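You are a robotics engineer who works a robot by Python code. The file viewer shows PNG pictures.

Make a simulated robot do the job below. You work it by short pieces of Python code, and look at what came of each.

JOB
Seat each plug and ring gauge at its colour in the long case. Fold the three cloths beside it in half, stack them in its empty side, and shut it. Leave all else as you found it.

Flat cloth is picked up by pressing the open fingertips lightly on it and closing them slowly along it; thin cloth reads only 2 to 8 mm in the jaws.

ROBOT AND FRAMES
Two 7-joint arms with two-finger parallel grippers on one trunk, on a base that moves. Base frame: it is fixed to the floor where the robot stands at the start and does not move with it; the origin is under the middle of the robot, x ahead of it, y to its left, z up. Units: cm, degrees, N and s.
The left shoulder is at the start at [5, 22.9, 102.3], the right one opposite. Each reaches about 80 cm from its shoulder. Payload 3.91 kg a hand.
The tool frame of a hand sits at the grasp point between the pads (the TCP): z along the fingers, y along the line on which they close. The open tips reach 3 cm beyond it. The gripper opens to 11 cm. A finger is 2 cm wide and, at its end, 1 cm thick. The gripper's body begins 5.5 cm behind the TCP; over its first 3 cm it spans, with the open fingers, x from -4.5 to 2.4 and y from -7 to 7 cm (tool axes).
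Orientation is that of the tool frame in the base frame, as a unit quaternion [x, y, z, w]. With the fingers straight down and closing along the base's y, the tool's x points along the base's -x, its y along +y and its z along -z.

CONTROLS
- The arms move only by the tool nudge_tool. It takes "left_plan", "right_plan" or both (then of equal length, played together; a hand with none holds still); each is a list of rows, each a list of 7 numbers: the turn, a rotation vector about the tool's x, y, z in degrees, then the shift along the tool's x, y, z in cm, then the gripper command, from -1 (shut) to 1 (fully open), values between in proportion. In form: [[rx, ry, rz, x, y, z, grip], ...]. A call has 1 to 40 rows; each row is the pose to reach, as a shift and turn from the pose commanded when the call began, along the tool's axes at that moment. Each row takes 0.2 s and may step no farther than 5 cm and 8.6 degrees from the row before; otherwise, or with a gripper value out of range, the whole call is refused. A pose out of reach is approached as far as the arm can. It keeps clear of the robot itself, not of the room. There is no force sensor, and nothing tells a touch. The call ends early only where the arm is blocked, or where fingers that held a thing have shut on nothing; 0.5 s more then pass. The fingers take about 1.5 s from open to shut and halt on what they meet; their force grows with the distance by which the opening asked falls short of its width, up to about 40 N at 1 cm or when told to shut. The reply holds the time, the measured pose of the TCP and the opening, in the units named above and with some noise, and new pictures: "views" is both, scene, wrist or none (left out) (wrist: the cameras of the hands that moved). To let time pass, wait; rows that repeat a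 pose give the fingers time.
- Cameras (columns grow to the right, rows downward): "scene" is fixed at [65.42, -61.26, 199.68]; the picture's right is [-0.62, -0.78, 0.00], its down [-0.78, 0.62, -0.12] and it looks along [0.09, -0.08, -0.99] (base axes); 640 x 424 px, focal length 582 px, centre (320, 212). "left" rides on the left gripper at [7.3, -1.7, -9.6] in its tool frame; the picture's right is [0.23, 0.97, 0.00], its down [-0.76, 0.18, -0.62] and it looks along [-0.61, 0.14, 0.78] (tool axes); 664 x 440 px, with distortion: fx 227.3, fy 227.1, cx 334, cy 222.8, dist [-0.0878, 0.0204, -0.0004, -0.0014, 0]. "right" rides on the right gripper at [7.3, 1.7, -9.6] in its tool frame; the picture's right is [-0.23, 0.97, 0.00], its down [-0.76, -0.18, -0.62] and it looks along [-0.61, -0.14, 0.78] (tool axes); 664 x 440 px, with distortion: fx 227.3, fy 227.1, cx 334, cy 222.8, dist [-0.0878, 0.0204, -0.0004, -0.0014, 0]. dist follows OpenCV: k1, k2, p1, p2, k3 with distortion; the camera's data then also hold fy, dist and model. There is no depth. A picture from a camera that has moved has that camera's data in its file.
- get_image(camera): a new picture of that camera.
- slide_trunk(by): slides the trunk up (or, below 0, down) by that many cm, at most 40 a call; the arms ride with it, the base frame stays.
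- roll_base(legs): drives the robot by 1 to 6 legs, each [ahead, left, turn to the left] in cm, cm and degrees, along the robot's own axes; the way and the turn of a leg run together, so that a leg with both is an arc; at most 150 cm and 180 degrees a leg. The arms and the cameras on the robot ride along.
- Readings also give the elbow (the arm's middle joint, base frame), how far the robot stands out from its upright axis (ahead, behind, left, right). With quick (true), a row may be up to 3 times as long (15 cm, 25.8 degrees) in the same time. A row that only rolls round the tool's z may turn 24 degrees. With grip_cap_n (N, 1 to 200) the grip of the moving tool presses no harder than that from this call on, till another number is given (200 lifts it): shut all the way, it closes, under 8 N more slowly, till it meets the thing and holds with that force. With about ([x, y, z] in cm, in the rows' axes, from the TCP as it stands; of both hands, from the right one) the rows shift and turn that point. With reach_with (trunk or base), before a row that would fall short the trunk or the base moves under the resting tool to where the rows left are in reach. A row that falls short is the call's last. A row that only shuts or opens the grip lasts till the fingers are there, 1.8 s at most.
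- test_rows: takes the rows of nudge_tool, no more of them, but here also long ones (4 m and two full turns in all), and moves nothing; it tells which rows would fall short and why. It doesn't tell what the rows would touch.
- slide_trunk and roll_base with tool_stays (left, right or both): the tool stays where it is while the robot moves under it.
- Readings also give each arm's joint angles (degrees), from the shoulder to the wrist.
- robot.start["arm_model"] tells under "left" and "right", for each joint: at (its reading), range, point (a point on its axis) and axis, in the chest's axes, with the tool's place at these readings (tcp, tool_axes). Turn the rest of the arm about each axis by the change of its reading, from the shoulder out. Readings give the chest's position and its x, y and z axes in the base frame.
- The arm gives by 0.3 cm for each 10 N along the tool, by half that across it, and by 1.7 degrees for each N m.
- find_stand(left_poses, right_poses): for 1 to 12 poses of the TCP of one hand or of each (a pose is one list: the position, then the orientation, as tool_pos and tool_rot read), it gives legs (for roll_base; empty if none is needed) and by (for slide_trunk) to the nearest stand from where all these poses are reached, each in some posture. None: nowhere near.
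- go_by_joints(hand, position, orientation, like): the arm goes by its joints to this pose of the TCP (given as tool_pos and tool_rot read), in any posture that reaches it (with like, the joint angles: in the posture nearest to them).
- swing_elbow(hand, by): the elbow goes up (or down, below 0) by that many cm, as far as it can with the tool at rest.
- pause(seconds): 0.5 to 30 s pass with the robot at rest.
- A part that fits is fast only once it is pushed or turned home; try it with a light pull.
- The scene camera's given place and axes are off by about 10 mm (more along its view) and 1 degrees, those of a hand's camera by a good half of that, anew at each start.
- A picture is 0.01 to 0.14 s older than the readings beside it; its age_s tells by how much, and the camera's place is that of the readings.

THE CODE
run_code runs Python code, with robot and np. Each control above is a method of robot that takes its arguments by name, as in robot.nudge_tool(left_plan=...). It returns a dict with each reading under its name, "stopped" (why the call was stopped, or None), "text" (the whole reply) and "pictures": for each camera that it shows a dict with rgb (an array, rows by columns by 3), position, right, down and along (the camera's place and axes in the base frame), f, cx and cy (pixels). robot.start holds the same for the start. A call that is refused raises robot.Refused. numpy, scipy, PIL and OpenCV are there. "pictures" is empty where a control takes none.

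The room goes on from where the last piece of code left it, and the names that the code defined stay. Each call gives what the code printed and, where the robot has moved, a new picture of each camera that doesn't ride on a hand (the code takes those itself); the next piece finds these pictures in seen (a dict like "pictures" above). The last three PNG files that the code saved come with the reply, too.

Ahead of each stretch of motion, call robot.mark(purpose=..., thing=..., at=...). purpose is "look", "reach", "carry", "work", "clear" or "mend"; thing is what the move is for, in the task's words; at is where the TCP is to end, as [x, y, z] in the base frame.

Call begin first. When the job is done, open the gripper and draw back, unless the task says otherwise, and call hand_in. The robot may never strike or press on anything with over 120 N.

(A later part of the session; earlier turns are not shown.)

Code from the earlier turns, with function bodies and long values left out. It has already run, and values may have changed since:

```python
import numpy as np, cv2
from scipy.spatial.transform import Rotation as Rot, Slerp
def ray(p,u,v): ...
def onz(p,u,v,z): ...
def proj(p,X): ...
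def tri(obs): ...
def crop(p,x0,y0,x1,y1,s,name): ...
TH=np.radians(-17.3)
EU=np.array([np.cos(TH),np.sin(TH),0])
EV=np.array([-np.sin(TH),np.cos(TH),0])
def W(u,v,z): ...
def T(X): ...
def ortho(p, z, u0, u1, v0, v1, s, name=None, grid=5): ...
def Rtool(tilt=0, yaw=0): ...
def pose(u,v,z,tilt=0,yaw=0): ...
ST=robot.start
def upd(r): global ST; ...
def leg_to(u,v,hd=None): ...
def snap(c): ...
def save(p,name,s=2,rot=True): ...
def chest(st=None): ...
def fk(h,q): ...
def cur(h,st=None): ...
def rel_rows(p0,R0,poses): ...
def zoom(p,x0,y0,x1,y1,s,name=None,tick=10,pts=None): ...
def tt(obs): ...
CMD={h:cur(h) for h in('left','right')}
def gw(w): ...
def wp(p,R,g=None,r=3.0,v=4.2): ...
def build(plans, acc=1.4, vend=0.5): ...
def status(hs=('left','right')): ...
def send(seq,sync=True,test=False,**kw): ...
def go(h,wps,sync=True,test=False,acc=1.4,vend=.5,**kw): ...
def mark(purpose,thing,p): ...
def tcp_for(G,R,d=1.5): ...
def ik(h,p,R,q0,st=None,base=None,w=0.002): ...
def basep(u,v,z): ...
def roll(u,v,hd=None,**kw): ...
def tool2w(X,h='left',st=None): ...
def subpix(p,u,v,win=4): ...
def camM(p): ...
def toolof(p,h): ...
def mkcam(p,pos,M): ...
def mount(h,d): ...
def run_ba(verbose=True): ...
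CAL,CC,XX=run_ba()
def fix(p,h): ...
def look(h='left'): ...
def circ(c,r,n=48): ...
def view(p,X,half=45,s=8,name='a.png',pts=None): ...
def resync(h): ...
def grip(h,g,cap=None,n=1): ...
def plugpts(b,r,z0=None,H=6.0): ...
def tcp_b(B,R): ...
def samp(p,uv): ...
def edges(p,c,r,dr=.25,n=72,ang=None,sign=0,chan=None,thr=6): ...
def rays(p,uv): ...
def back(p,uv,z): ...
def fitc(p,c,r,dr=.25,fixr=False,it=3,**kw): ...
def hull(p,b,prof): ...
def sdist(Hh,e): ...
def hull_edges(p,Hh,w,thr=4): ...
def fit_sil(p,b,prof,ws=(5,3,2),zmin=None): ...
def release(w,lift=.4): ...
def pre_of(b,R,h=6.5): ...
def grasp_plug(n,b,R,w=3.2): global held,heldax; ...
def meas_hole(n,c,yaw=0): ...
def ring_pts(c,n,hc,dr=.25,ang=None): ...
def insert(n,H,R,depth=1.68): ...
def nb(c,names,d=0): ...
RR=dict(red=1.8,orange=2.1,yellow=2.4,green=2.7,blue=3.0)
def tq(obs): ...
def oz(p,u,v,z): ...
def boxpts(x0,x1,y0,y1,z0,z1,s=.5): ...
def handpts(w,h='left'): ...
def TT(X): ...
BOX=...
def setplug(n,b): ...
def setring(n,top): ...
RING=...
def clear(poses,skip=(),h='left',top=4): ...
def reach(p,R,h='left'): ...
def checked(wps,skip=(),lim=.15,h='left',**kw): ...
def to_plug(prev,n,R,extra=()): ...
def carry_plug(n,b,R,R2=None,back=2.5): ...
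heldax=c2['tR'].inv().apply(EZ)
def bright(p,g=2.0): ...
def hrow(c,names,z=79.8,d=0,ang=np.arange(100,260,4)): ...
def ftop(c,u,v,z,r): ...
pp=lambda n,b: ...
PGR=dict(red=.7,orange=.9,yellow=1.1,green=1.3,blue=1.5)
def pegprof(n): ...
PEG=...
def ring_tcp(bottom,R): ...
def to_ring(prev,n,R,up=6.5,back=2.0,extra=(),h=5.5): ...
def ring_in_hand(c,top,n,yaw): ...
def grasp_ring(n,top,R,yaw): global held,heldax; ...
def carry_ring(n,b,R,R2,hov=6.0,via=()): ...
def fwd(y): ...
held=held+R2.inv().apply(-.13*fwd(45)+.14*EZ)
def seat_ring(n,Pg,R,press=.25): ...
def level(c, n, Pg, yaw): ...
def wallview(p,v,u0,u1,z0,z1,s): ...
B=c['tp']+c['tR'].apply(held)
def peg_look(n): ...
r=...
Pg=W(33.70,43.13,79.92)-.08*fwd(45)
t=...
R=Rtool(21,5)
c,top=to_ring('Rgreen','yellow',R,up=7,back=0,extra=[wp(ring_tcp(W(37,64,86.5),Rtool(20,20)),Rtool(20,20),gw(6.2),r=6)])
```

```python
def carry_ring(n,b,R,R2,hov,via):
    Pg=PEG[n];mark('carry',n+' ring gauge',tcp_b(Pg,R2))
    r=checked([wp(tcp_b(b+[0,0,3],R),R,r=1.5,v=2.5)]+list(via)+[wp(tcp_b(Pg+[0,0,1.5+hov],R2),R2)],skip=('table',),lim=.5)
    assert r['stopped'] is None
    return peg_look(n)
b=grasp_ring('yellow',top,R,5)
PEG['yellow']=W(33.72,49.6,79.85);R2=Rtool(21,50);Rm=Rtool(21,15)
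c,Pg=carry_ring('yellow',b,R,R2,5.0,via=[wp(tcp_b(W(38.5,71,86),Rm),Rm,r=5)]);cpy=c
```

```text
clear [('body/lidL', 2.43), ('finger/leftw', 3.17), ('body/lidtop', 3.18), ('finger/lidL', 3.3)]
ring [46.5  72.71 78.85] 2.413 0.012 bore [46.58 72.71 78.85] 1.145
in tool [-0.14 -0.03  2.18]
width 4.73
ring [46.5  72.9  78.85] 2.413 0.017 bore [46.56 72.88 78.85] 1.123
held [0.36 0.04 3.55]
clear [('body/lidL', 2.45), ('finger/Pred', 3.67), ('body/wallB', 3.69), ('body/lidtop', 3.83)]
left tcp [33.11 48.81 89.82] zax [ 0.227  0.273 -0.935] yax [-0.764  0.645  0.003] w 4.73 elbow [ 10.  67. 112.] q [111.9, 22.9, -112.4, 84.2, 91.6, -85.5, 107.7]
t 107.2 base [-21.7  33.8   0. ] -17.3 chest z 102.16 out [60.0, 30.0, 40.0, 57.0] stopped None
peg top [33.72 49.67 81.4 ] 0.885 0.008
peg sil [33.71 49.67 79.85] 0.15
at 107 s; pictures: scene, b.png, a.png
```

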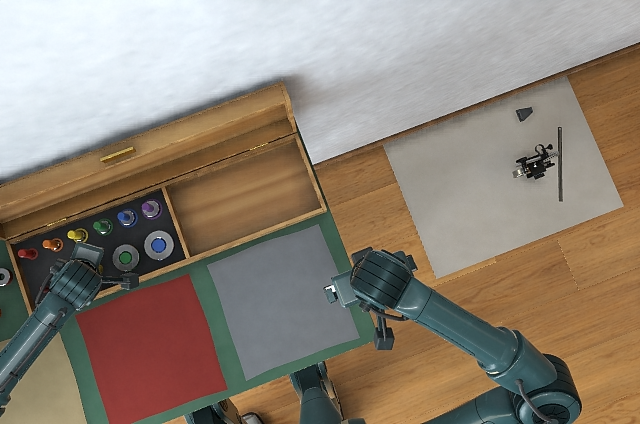

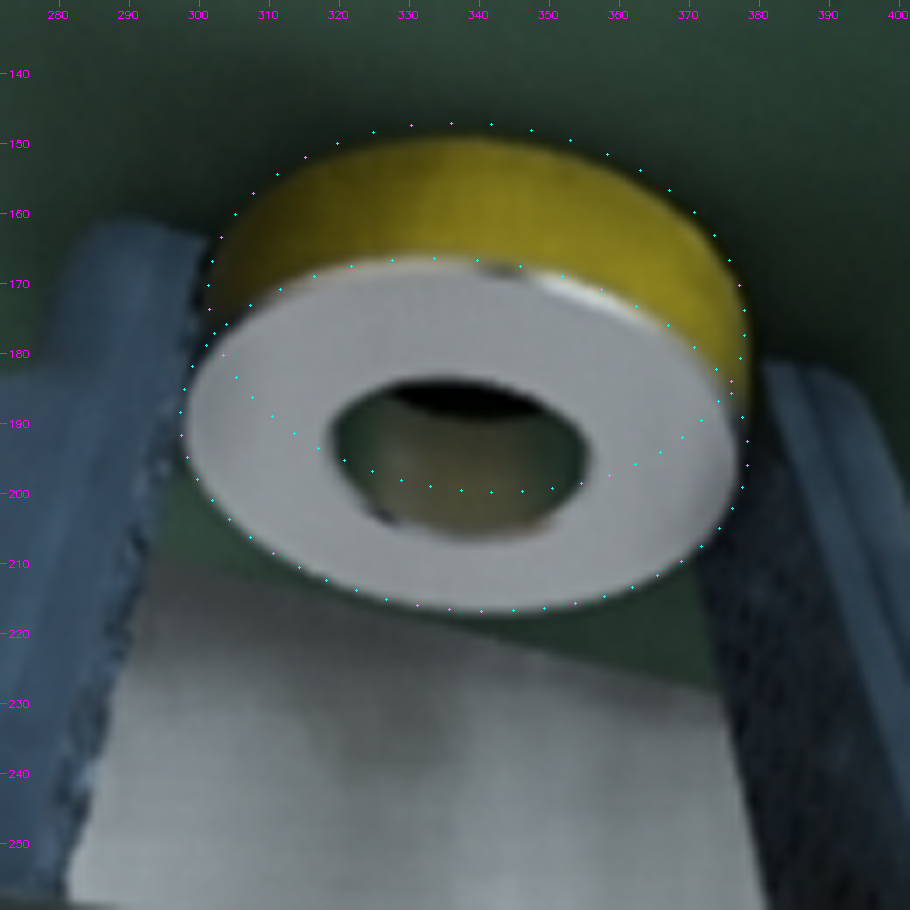

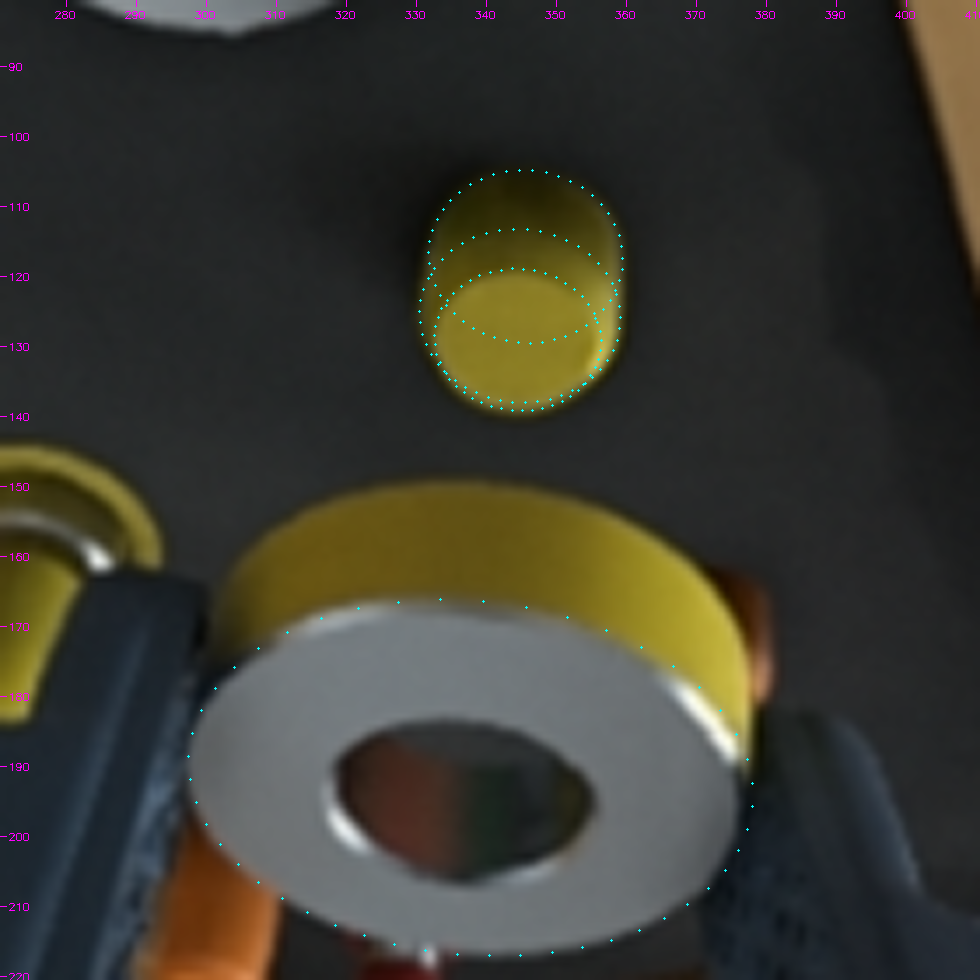

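```python
Pg=W(33.72,49.67,79.88)-.06*fwd(50)
c=seat_ring('yellow',Pg,R2,press=.2)
```

```text
clear [('finger/Rgreen', 1.3), ('finger/front', 1.75), ('finger/Ggreen', 2.44), ('finger/table', 2.46)]
  left off [-0.04 -0.11  0.42] 0.47
ring bottom rel peg foot [-0.01 -0.06  0.16]
at 109 s; pictures: scene, a.png
```

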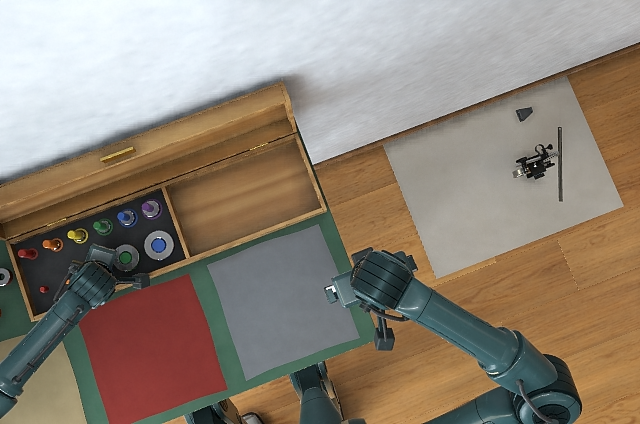

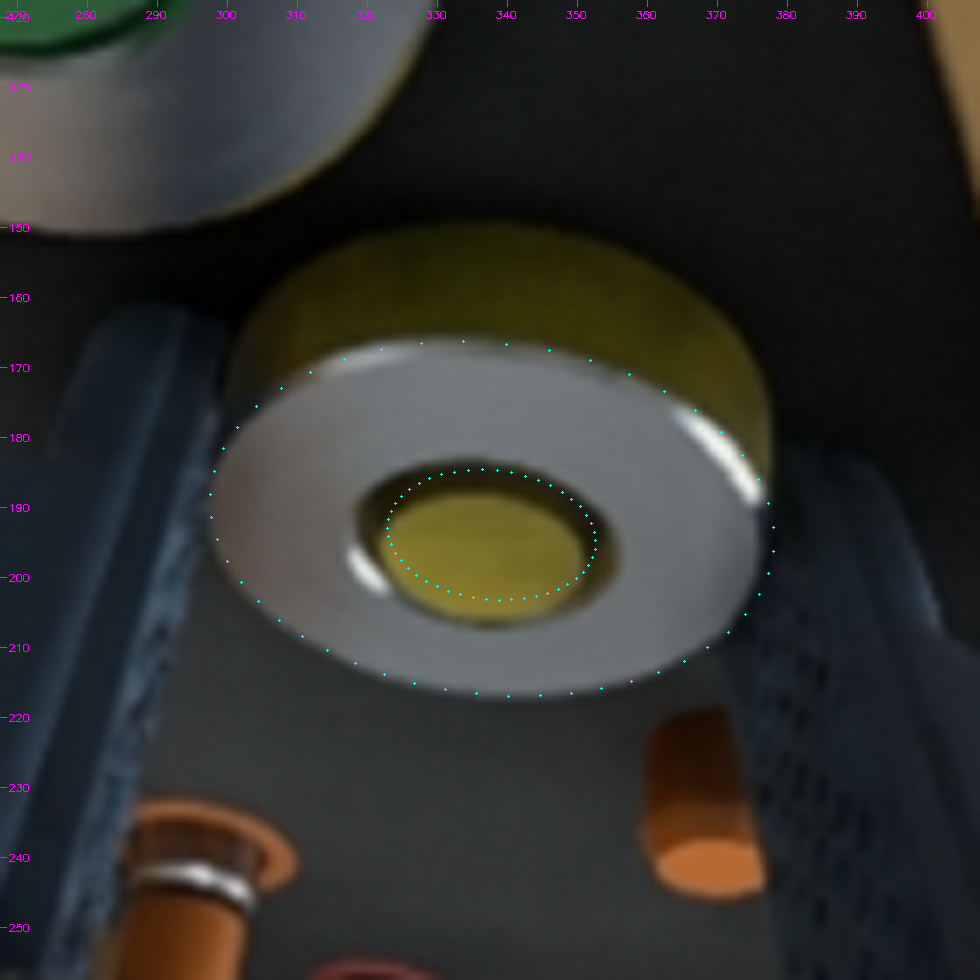

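```python
setring('yellow',Pg+[0,0,1.45])
mark('clear','yellow ring gauge',CMD['left'][0]+[0,0,5]);release(5.5,lift=.35)
R=Rtool(16,50);RING['orange']=W(33.05,73.85,78.85)
c,top=to_ring('Ryellow','orange',R,up=6,back=0);cro=c
assert ST['stopped'] is None
o=fitc(c,RING['red'],1.8,.5);print('red',T(o[0]).round(2),o[1],len(o[2]))
b=grasp_ring('orange',top,R,50)
PEG['orange']=W(33.8,55.55,79.85)
c,Pg=carry_ring('orange',b,R,R,4.5,via=[wp(tcp_b(b+[0,0,8.5]-1.5*EV,R),R,r=4)]);cpor=c
```

```text
clear [('finger/front', 1.24), ('finger/Rgreen', 1.6), ('finger/Gyellow', 1.76), ('finger/insert', 1.93)]
left tcp [32.58 73.35 86.41] zax [ 0.179  0.217 -0.96 ] yax [-0.765  0.644  0.002] w 5.51 elbow [  2.  80. 108.] q [111.3, 53.9, -117.3, 83.8, 87.4, -78.3, 78.5]
t 112.8 base [-21.7  33.8   0. ] -17.3 chest z 102.12 out [60.0, 30.0, 54.0, 57.0] stopped None
ring [33.08 73.92 78.85] 2.118 72 0.01
red [39.27 68.93 78.85] 1.7861867268326324 72
clear [('finger/Rred', 2.29), ('cam/front', 4.31), ('body/leftw', 4.41), ('cam/leftw', 4.73)]
ring [33.14 73.95 78.85] 2.152 0.012 bore [33.16 73.96 78.85] 0.917
in tool [-0.12  0.    2.21]
width 4.09
ring [33.08 73.99 78.85] 2.155 0.009 bore [33.11 74.01 78.85] 0.931
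held [0.26 0.03 3.63]
clear [('finger/Rred', 4.44), ('finger/leftw', 4.69), ('finger/Gorange', 4.96), ('finger/Gred', 4.98)]
left tcp [33.38 54.94 89.36] zax [ 0.177  0.209 -0.962] yax [-0.767  0.641 -0.002] w 4.09 elbow [  8.  72. 112.] q [111.5, 32.4, -112.8, 85.0, 93.2, -83.6, 99.6]
t 117.5 base [-21.7  33.8   0. ] -17.3 chest z 102.27 out [60.0, 30.0, 45.0, 57.0] stopped None
peg top [33.69 55.57 81.4 ] 0.681 0.015
peg sil [33.69 55.57 79.85] 0.15
at 118 s; pictures: scene, b.png, a.png
```

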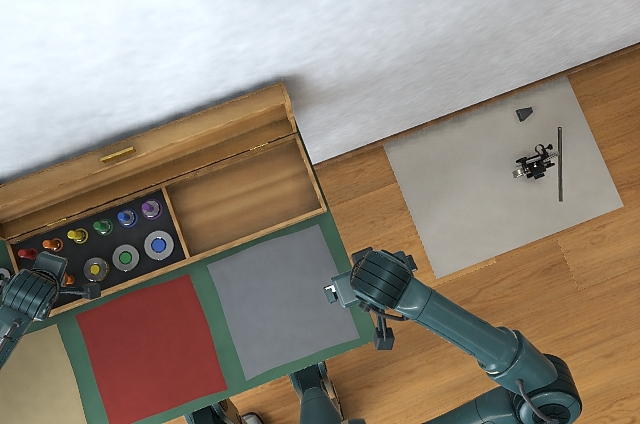

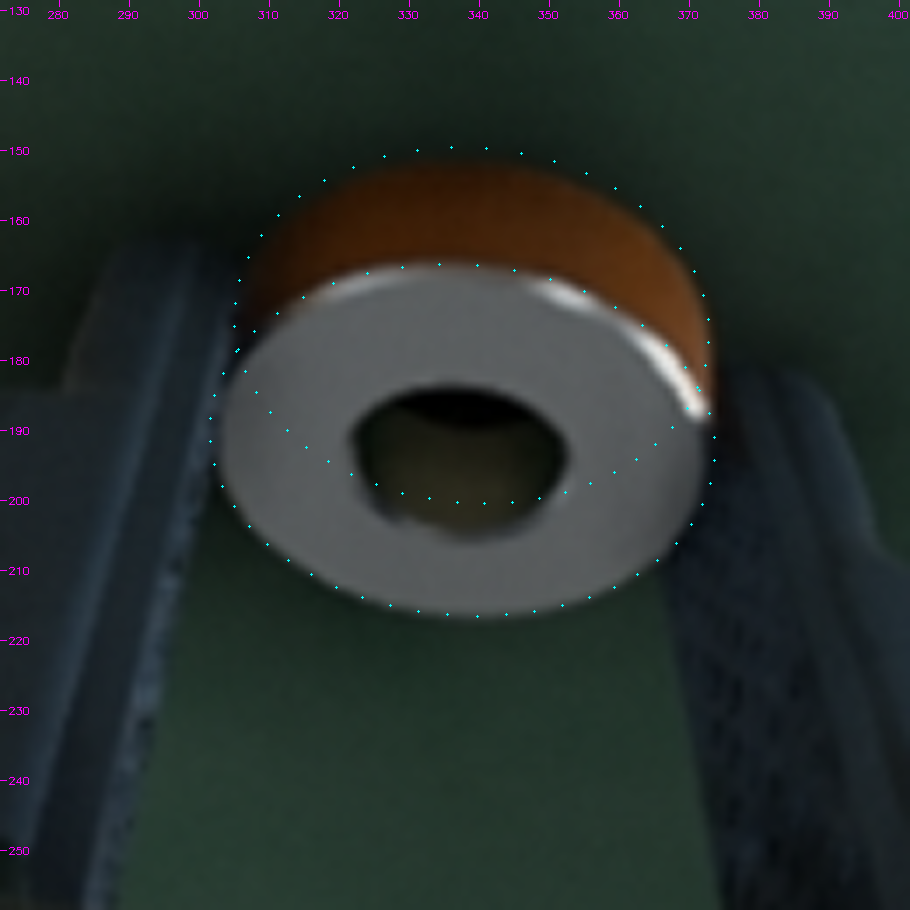

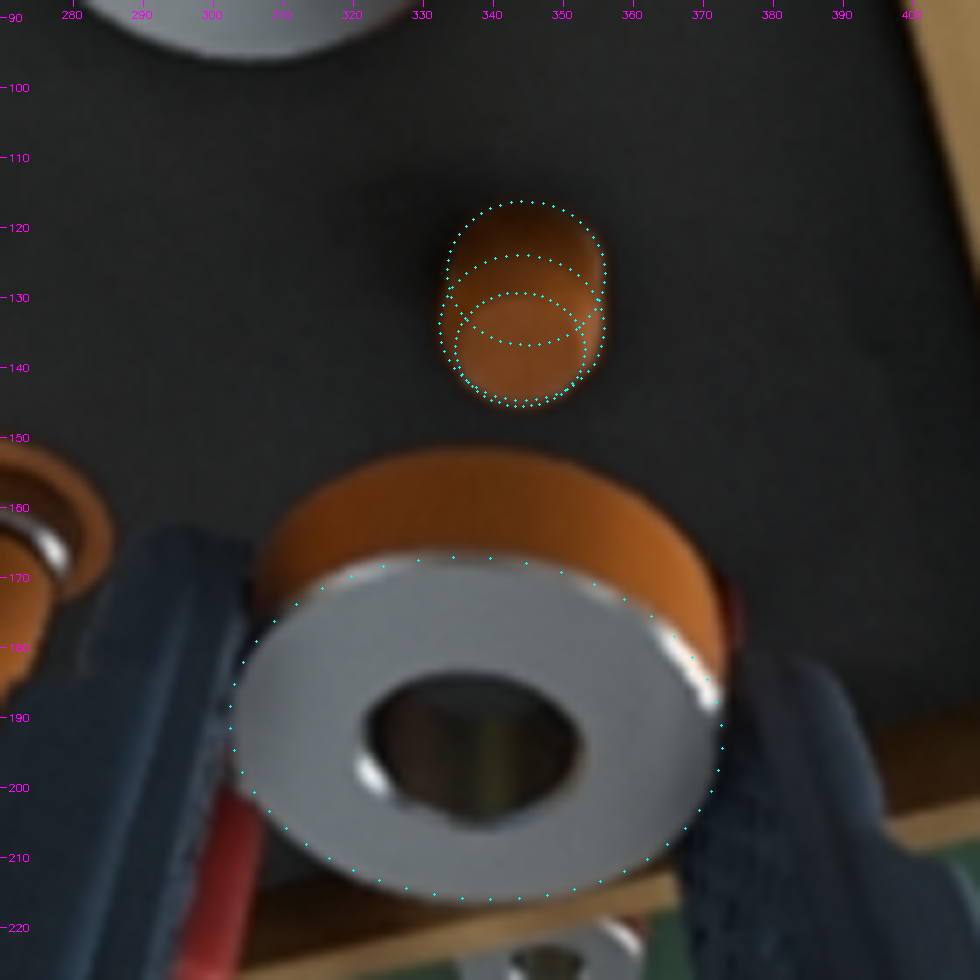

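```python
Pg=W(33.69,55.57,79.88)-.06*fwd(50)
c=seat_ring('orange',Pg,R,press=.15)
setring('orange',Pg+[0,0,1.45]);RING['red']=W(39.3,68.95,78.85);setring('red',RING['red']);PEG['red']=W(33.78,60.8,79.85)
o=fitc(cpor,PEG['red']+[0,0,1.55],.5,.3,ang=np.arange(-100,30,5));print(o and (T(o[0]),o[1]))
for t,y in[(16,60),(16,70),(12,70),(16,80),(10,80),(16,-50)]:
    Rq=Rtool(t,y);g=ring_tcp(RING['red']-[0,0,1.5],Rq);g2=ring_tcp(PEG['red'],Rq)
    print(t,y,reach(g,Rq),clear([(g+[0,0,z],Rq,gw(4.8)) for z in(0,3,7)],skip=('Rred','table'),top=3),clear([(g2+[0,0,z],Rq,gw(4.3)) for z in(0,2,6)],skip=('insert','Rred'),top=3))
```

```text
clear [('finger/Ryellow', 1.33), ('finger/front', 1.87), ('finger/Gyellow', 2.27), ('finger/table', 2.63)]
ring bottom rel peg foot [ 0.03 -0.02 -0.04]
(array([33.59695599, 60.14609518, 81.4       ]), np.float64(0.27253589129165773))
16 60 54.1 [('finger/leftw', 0.48), ('body/Pred', 1.2), ('finger/insert', 1.68)] [('finger/leftw', 0.45), ('finger/front', 1.03), ('finger/Gred', 1.3)]
16 70 54.9 [('finger/leftw', 0.92), ('body/Pred', 1.79), ('body/lidtop', 2.12)] [('finger/leftw', 0.86), ('finger/front', 1.01), ('finger/Gred', 1.29)]
12 70 55.6 [('finger/leftw', 1.18), ('body/lidtop', 2.12), ('body/lidL', 2.18)] [('finger/leftw', 0.89), ('finger/front', 1.12), ('finger/Gred', 1.29)]
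16 80 55.9 [('finger/leftw', 1.49), ('cam/Porange', 1.53), ('body/lidtop', 1.75)] [('finger/front', 1.06), ('finger/Gred', 1.28), ('finger/leftw', 1.34)]
10 80 56.5 [('body/lidtop', 1.72), ('body/lidL', 1.75), ('finger/leftw', 1.89)] [('finger/front', 1.2), ('finger/Gred', 1.28), ('finger/leftw', 1.38)]
16 -50 55.4 [('finger/leftw', 1.2), ('finger/insert', 2.0), ('body/leftw', 5.03)] [('finger/leftw', 0.06), ('finger/Rorange', 0.75), ('finger/front', 1.13)]
at 119 s; pictures: scene, a.png
```

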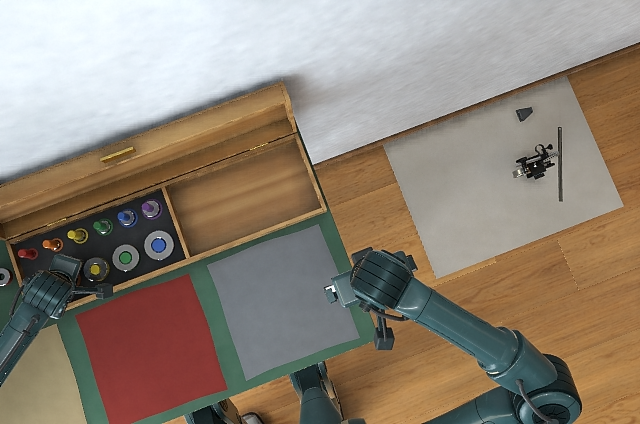

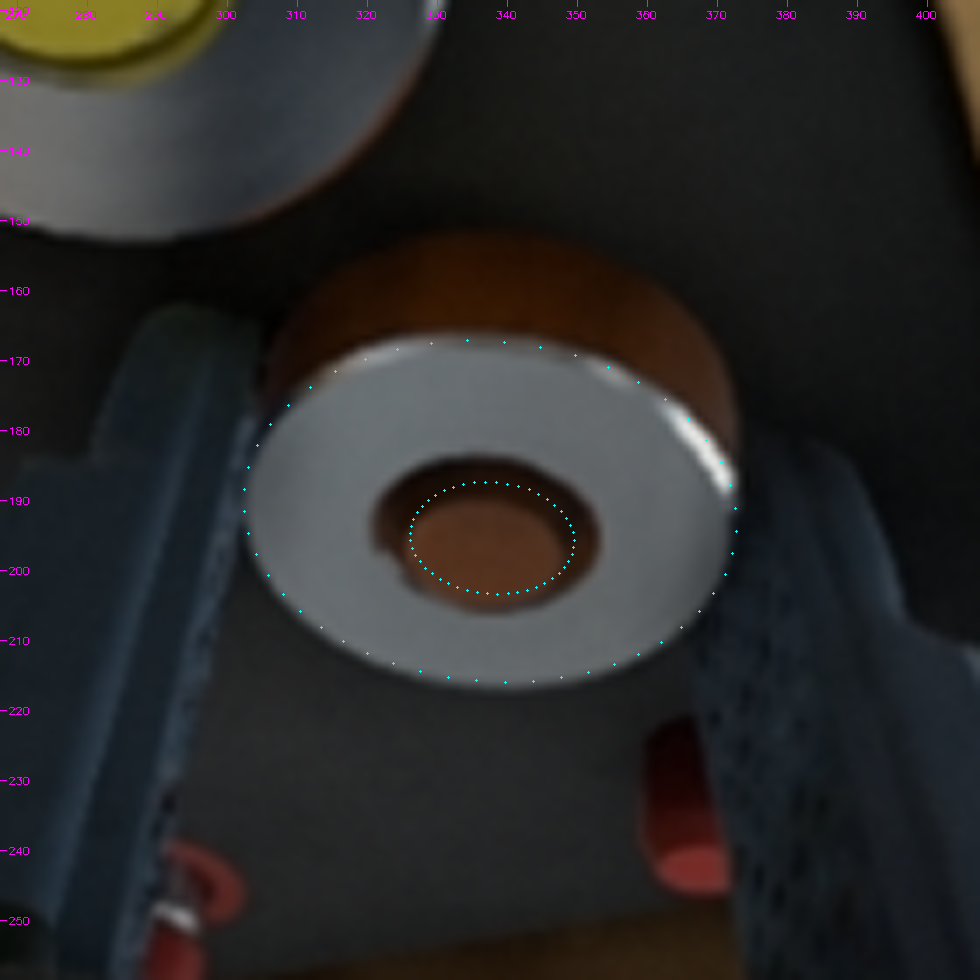

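```python
mark('clear','orange ring gauge',CMD['left'][0]+[0,0,5]);release(4.9,lift=.15)
R=Rtool(12,75)
c,top=to_ring('Rorange','red',R,up=7,back=0,h=5.5);crr=c;save(c,'b.png',rot=False)
```

```text
clear [('finger/Ryellow', 1.3), ('finger/front', 1.37), ('finger/Gorange', 1.61), ('body/lidL', 1.62)]
left tcp [39.16 68.42 86.37] zax [ 0.061  0.198 -0.978] yax [-0.966  0.259 -0.007] w 4.9 elbow [  9.  72. 108.] q [104.0, 33.8, -114.6, 55.9, 97.0, -83.5, 94.7]
t 122.5 base [-21.7  33.8   0. ] -17.3 chest z 102.25 out [67.0, 30.0, 45.0, 57.0] stopped None
ring [39.24 69.05 78.85] 1.819 72 0.014
at 122 s; pictures: scene, a.png, b.png
```

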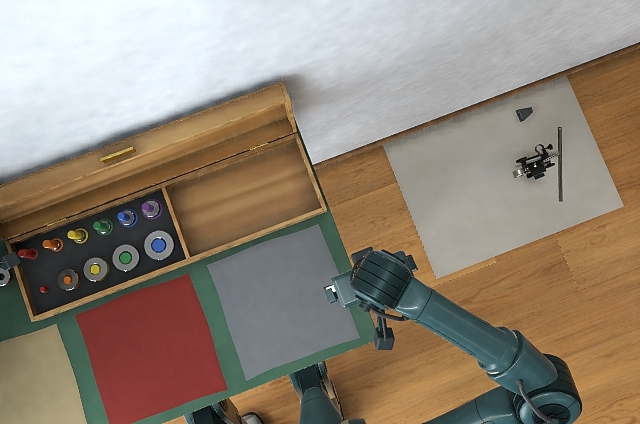

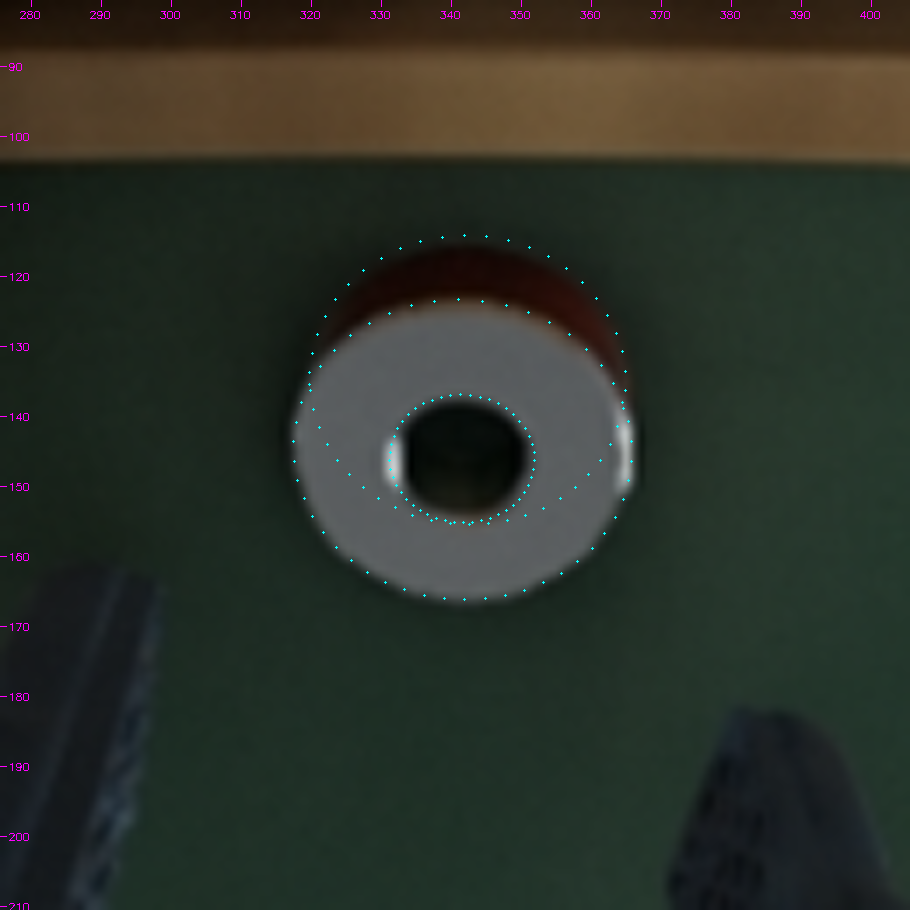

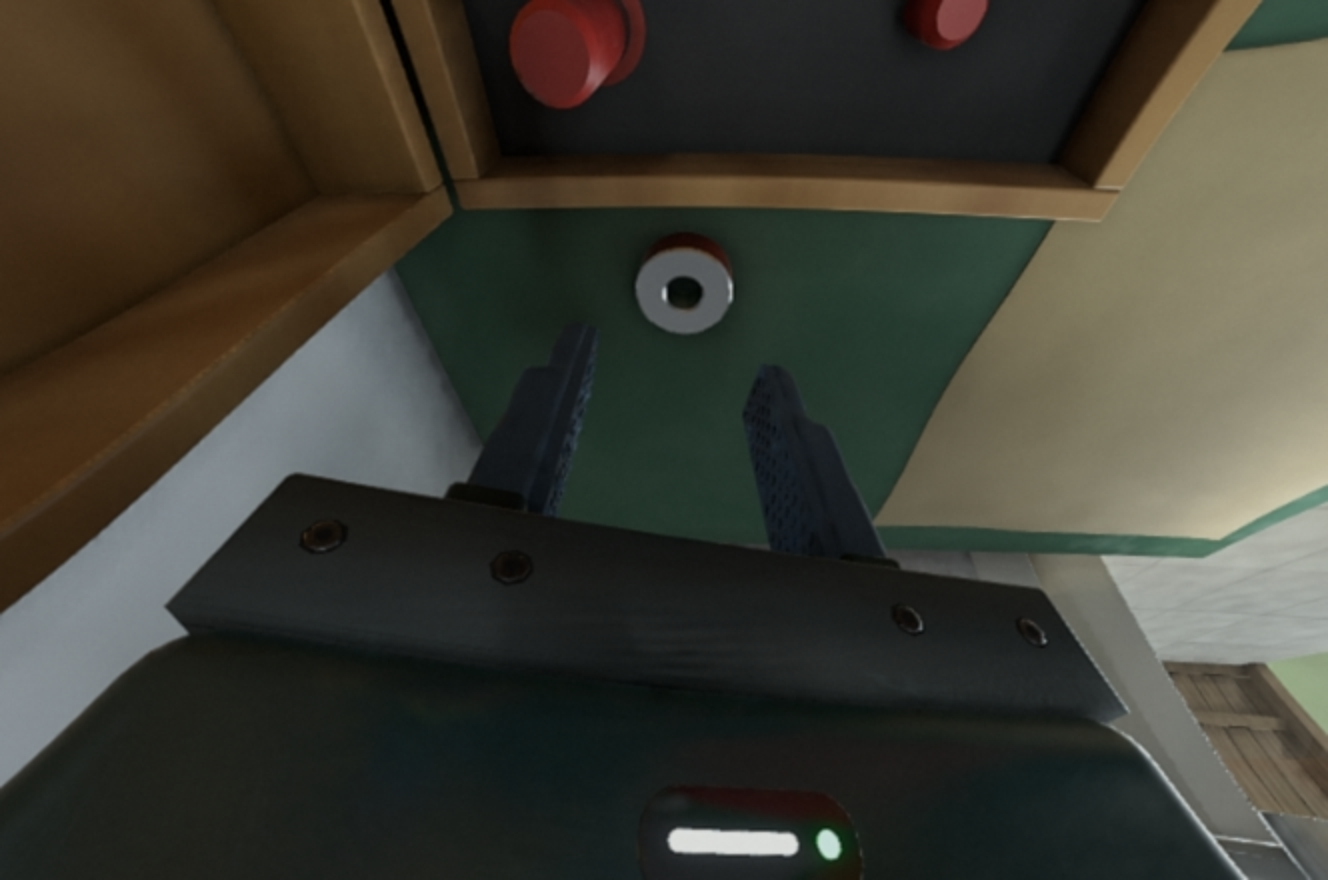

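```python
b=grasp_ring('red',top,R,75)
c,Pg=carry_ring('red',b,R,R,4.3,via=[wp(tcp_b(b+[0,0,8.2]-1.5*EU,R),R,r=3)]);cprr=c
```

```text
clear [('finger/leftw', 1.55), ('body/lidL', 2.07), ('body/lidtop', 2.17), ('finger/insert', 2.69)]
ring [39.26 69.12 78.85] 1.84 0.01 bore [39.27 69.1  78.85] 0.7
in tool [-0.15  0.02  2.18]
width 3.42
ring [39.26 69.13 78.85] 1.849 0.011 bore [39.26 69.16 78.85] 0.733
held [0.16 0.02 3.59]
clear [('body/lidL', 2.03), ('finger/leftw', 2.23), ('body/lidtop', 2.43), ('wrist/lidL', 3.06)]
left tcp [33.66 60.21 89.24] zax [ 0.055  0.195 -0.979] yax [-0.966  0.259 -0.003] w 3.42 elbow [  8.  73. 111.] q [110.9, 35.6, -113.8, 77.7, 98.1, -87.5, 113.2]
t 126.7 base [-21.7  33.8   0. ] -17.3 chest z 102.15 out [62.0, 30.0, 47.0, 57.0] stopped None
peg top [33.5  60.89 81.4 ] 0.495 0.019
peg sil [33.51 60.91 79.85] 0.17
at 127 s; pictures: scene, b.png, a.png
```

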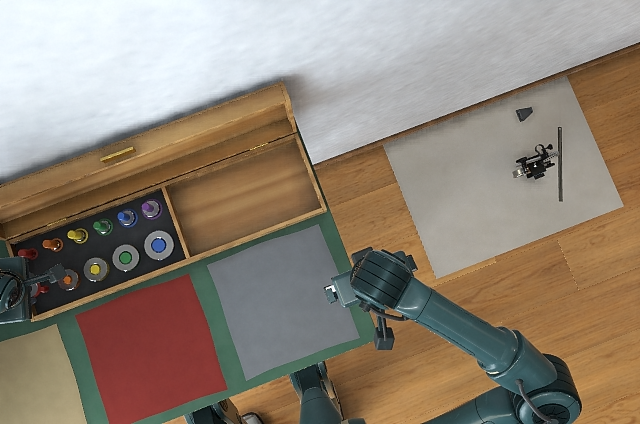

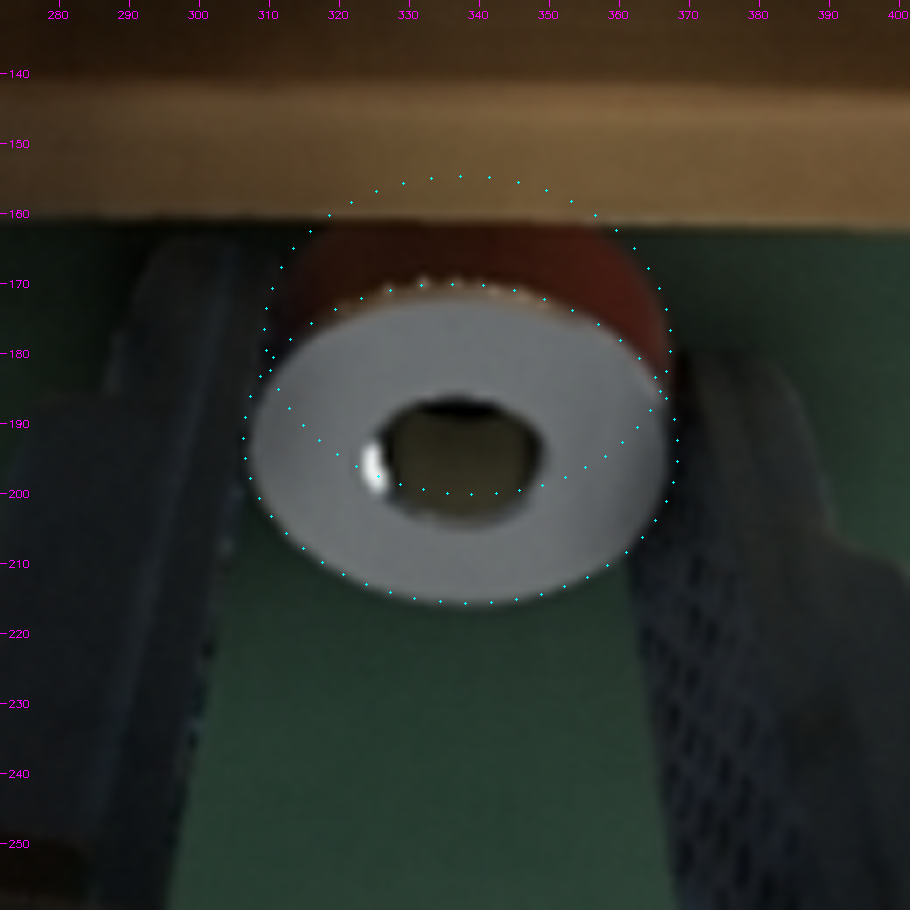

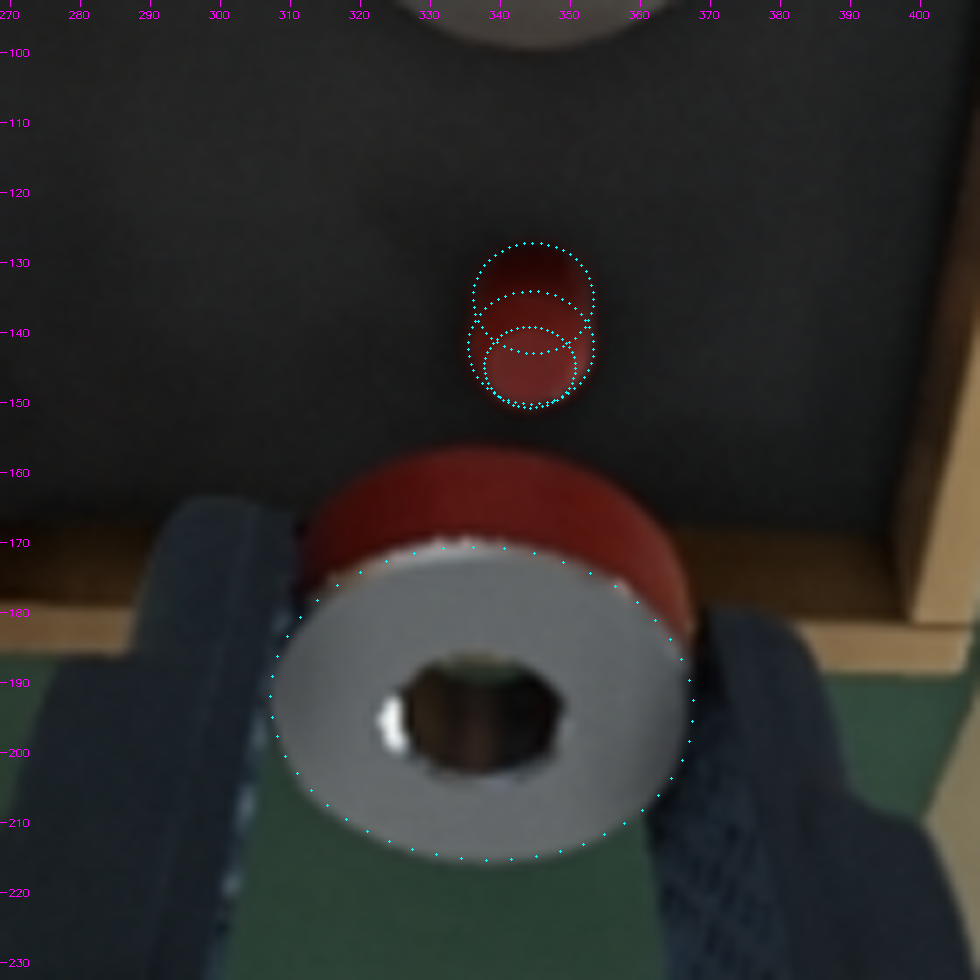

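```python
Pg=W(33.5,60.9,79.88)-.06*fwd(75)
c=seat_ring('red',Pg,R,press=.15)
sc=mkcam(snap('scene'),CC['S']['position'],camM(CC['S']))
ortho(sc,77.6,-4,52,-4,80,15,'b.png');ortho(CC['L1'],77.6,-4,32,55,95,25,'c.png',2);
```

```text
clear [('finger/leftw', 1.54), ('finger/Rorange', 1.76), ('finger/front', 1.9), ('finger/table', 2.63)]
ring bottom rel peg foot [ 0.03  0.03 -0.04]
at 129 s; pictures: scene, a.png, b.png, c.png
```

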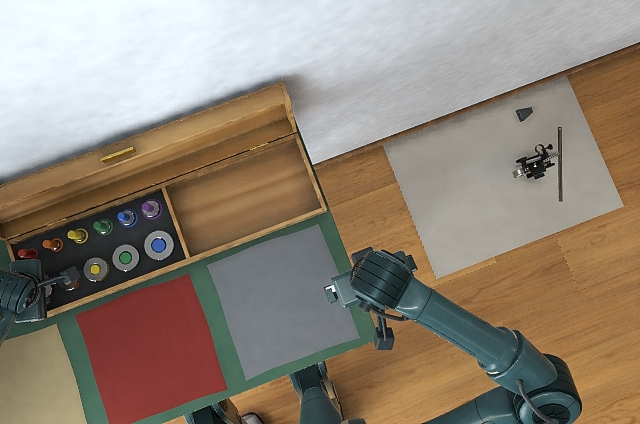

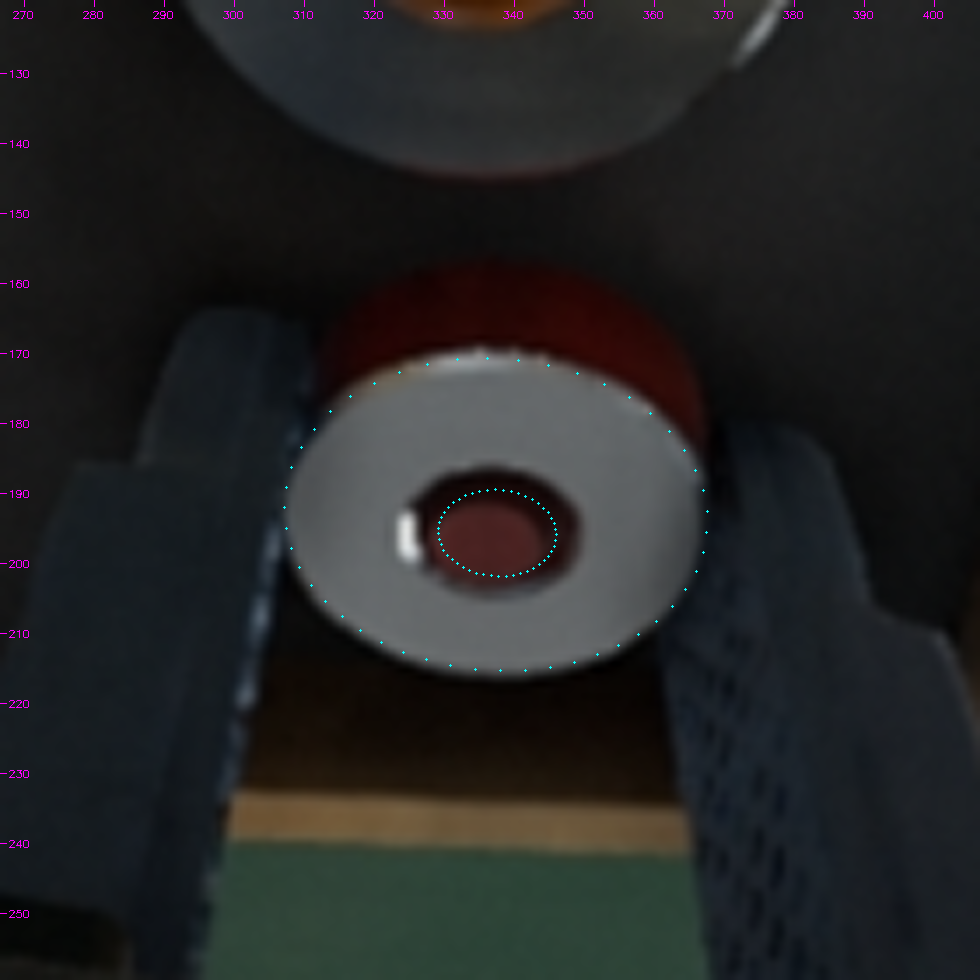

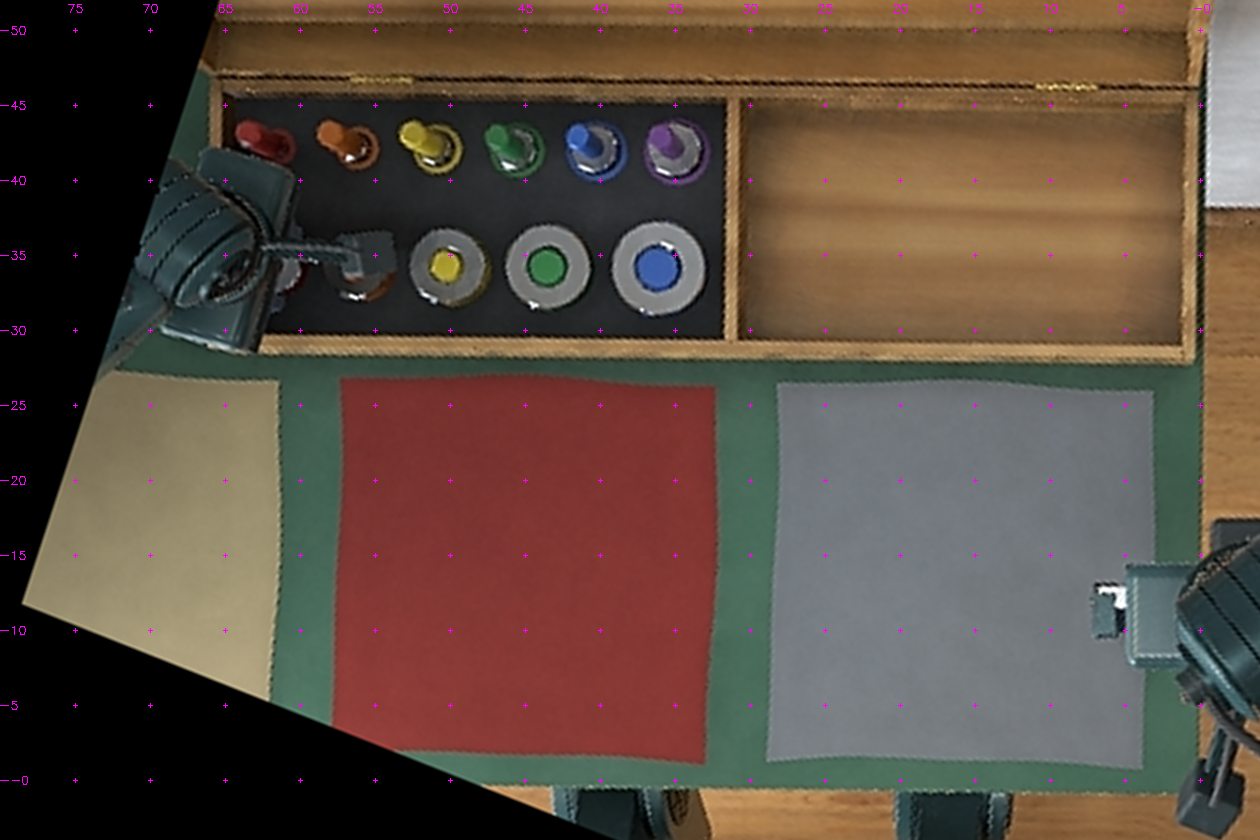

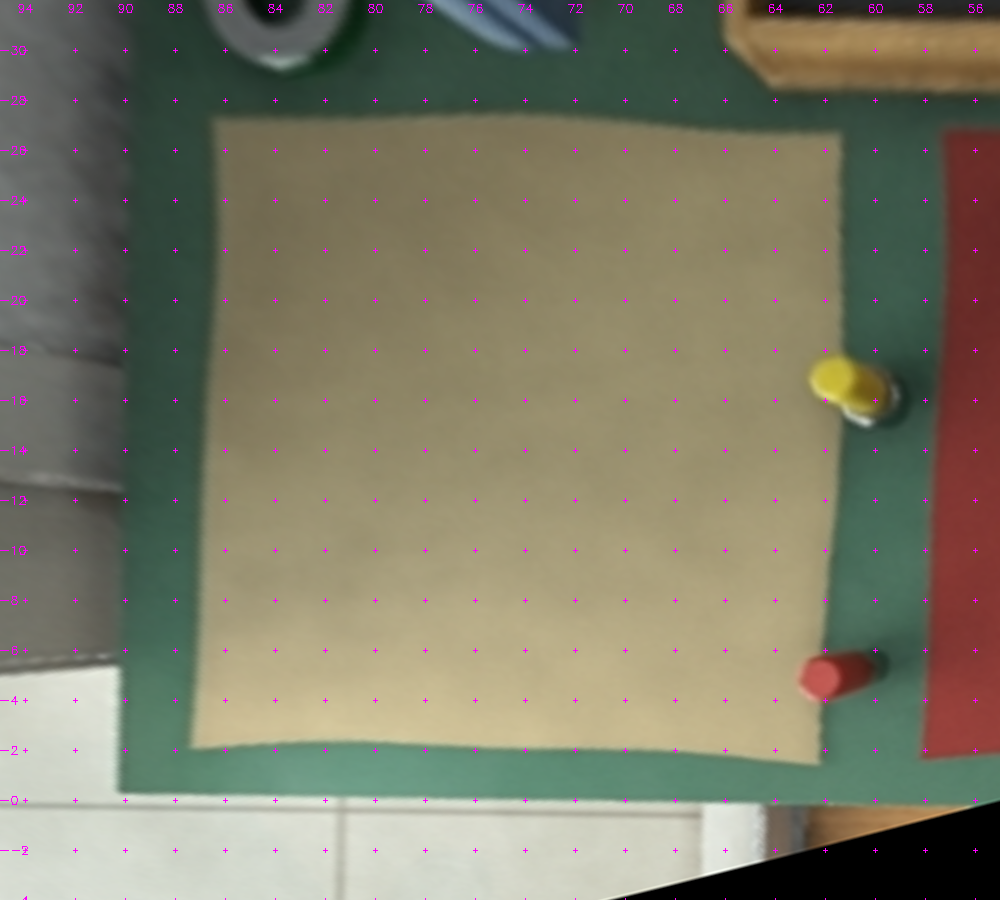

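```python
setring('red',Pg+[0,0,1.45])
R0m=Rot.from_matrix(np.array([[-1,0,0],[0,1,0],[0,0,-1.]]))
def Rc(yaw,lean=0,rot=0): return Rot.from_euler('z',TH+np.radians(rot))*Rot.from_euler('y',-np.radians(lean))*Rot.from_euler('z',np.radians(yaw))*R0m
def tip(u,v,z,R): return W(u,v,z)-R.apply([0,0,3])
for h,s in(('left',1),('right',-1)):
  for yaw in(-90,90):
    q=np.array(ST[h+'_joint angles']);print(h,yaw)
    y0=75 if h=='left' else 0
    for k in np.linspace(0,1,5)[1:]:
        Rq=Rc(y0+(yaw-y0)*k);q,e,el=ik(h,tip(14,16+9.5*s,90,Rq),Rq,q,base=basep(-22,27,102.3))
    for (u,v,z,l) in [(14,16,77.5,0),(14,16,93,10),(44,16,93,35),(33,16,80,35),(14,45,85,0),(14,45,77.5,0)]:
        Rq=Rc(yaw,l);q,e,el=ik(h,tip(u,v+9.5*s,z,Rq),Rq,q,base=basep(-22,27,102.3));print('  ',(u,v,z,l),q.round(0),round(e,2),el.round(0))
```

```text
left -90
   (14, 16, 77.5, 0) [ 93.  14. -98. 107.  90. -83.   3.] 0.0 [ 14.  55. 103.]
   (14, 16, 93, 10) [109.  14. -85. 109. 101. -94.   6.] 0.0 [ 12.  55. 113.]
   (44, 16, 93, 35) [ 105.    3. -100.   60.   78.  -72.  -29.] 0.0 [ 13.  49. 110.]
   (33, 16, 80, 35) [  97.   11. -106.   93.   60.  -72.    1.] 0.0 [ 14.  54. 106.]
   (14, 45, 85, 0) [ 107.   69. -100.  125.   99.  -92.  -34.] 0.0 [ -5.  78. 106.]
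   (14, 45, 77.5, 0) [  99.   69. -106.  126.   88.  -82.  -34.] 0.0 [ -4.  78. 104.]
left 90
   (14, 16, 77.5, 0) [ 125.   -1. -130.  107.  122.  -48.  172.] 0.0 [  9.  48. 119.]
   (14, 16, 93, 10) [ 143.    7. -118.  109.  129.  -62.  171.] 0.0 [  2.  52. 127.]
   (44, 16, 93, 35) [ 122.   -6. -133.   60.  112.  -53.  149.] 0.0 [ 10.  45. 117.]
   (33, 16, 80, 35) [ 128.  -13. -147.   88.  111.  -33.  172.] 2.38 [  8.  42. 120.]
   (14, 45, 85, 0) [ 146.   57. -147.  125.  110.  -71.  140.] 0.0 [ -6.  75. 116.]
   (14, 45, 77.5, 0) [ 133.   57. -147.  126.   98.  -62.  145.] 0.0 [ -3.  75. 113.]
right -90
   (14, 16, 77.5, 0) [ 132.   38. -147.  126.  -75.   51.  -24.] 0.0 [  3. -14. 118.]
   (14, 16, 93, 10) [ 156.   47. -137.  129.  -62.   69.  -29.] 0.0 [ -6. -17. 122.]
   (44, 16, 93, 35) [ 128.   26. -137.   80.  -77.   46.  -42.] 0.0 [  6.  -8. 119.]
   (33, 16, 80, 35) [ 120.   39. -137.  111. -118.   46.   -5.] 0.0 [  5. -14. 114.]
   (14, 45, 85, 0) [ 114.   -1. -105.   94.  -66.   74.   -1.] 0.0 [ 12.   6. 114.]
   (14, 45, 77.5, 0) [ 107.   -3. -112.   95.  -73.   67.    1.] 0.0 [ 13.   8. 111.]
right 90
   (14, 16, 77.5, 0) [ 131.   33. -147.  135.  -98.   49. -172.] 5.1 [  4. -12. 119.]
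   (14, 16, 93, 10) [  90.   47.  -61.  134.  -82.  115. -172.] 5.76 [  6. -17. 103.]
   (44, 16, 93, 35) [ 133.   24. -147.   97. -116.   35. -172.] 6.63 [  5.  -8. 121.]
   (33, 16, 80, 35) [ 126.   32. -147.  113. -122.   40. -172.] 0.92 [  6. -11. 117.]
   (14, 45, 85, 0) [  90.    1.  -82.   96.  -90.   98. -172.] 1.1 [ 14.   6. 103.]
   (14, 45, 77.5, 0) [  92.    1.  -97.   97.  -90.   83. -172.] 1.01 [ 14.   6. 103.]
at 129 s; pictures: none, as the robot has not moved
```

```python
def both(wl,wr,skip=(),lim=.3,sync=True,acc=1.4,vend=.5,dry=False,**kw):
    seq=build({'left':wl,'right':wr},acc,vend)
    for h in seq:
        cl=clear(seq[h][::2]+seq[h][-1:],skip,h,3);print(h,len(seq[h]),'clear',cl);assert cl[0][1]>lim
    r=robot.test_rows(**{h+'_plan':rel_rows(*CMD[h],seq[h][:40]) for h in seq});assert 'short' not in r['text'],r['text']
    if dry: return seq
    return send(seq,sync=sync,**kw)
mark('clear','red ring gauge',CMD['left'][0]+[0,0,8]-6*EU);release(4.3,lift=.15)
p,Rn=CMD['left']
checked([wp(p+[0,0,6],Rn,r=3),wp(p+[0,0,9]-8*EU-5*EV,Rtool(6,45),gw(4.5))],skip=('Rred',))
cfin=look();save(cfin,'c.png',rot=False)
RC=Rc(-90);D=9.5
mark('reach','grey cloth',tip(14,16+D,77.6,RC))
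roll(-22,27);resync('left');resync('right')
Rm=Rc(-22)
both([wp(tip(17,36,89,Rm),Rm,gw(4.5),r=6),wp(tip(14.3,16.2+D,83.5,RC),RC,gw(4.5))],[wp(tip(13,0,94,Rc(-45)),Rc(-45),gw(7),r=6),wp(tip(13.6,16.2-D,83.5,RC),RC,gw(4.5))])
status();cl=resync('left');cr=resync('right');save(cl,'a.png',rot=False);save(cr,'b.png',rot=False)
```

```text
clear [('finger/Gred', 1.12), ('finger/front', 1.12), ('finger/leftw', 1.23), ('finger/insert', 1.76)]
left 21 clear [('finger/table', 6.0), ('finger/front', 7.84), ('finger/Rgreen', 9.0)]
right 21 clear [('finger/table', 6.0), ('finger/front', 11.41), ('finger/rightw', 11.69)]
left tcp [14.34 25.62 86.52] zax [ 0.002 -0.001 -1.   ] yax [ 1.    -0.002  0.002] w 4.32 elbow [ 13.  56. 108.] q [101.9, 14.8, -96.0, 106.5, 100.2, -83.9, 0.4]
right tcp [13.55  6.71 86.48] zax [ 0.002 -0.001 -1.   ] yax [1.    0.004 0.002] w 4.41 elbow [  0. -19. 114.] q [127.4, 49.9, -126.0, 126.6, -74.3, 72.2, -23.3]
t 137.8 base [-22.2  26.7   0. ] -17.0 chest z 102.21 out [42.0, 30.0, 34.0, 52.0] stopped None
at 138 s; pictures: scene, c.png, a.png, b.png
```

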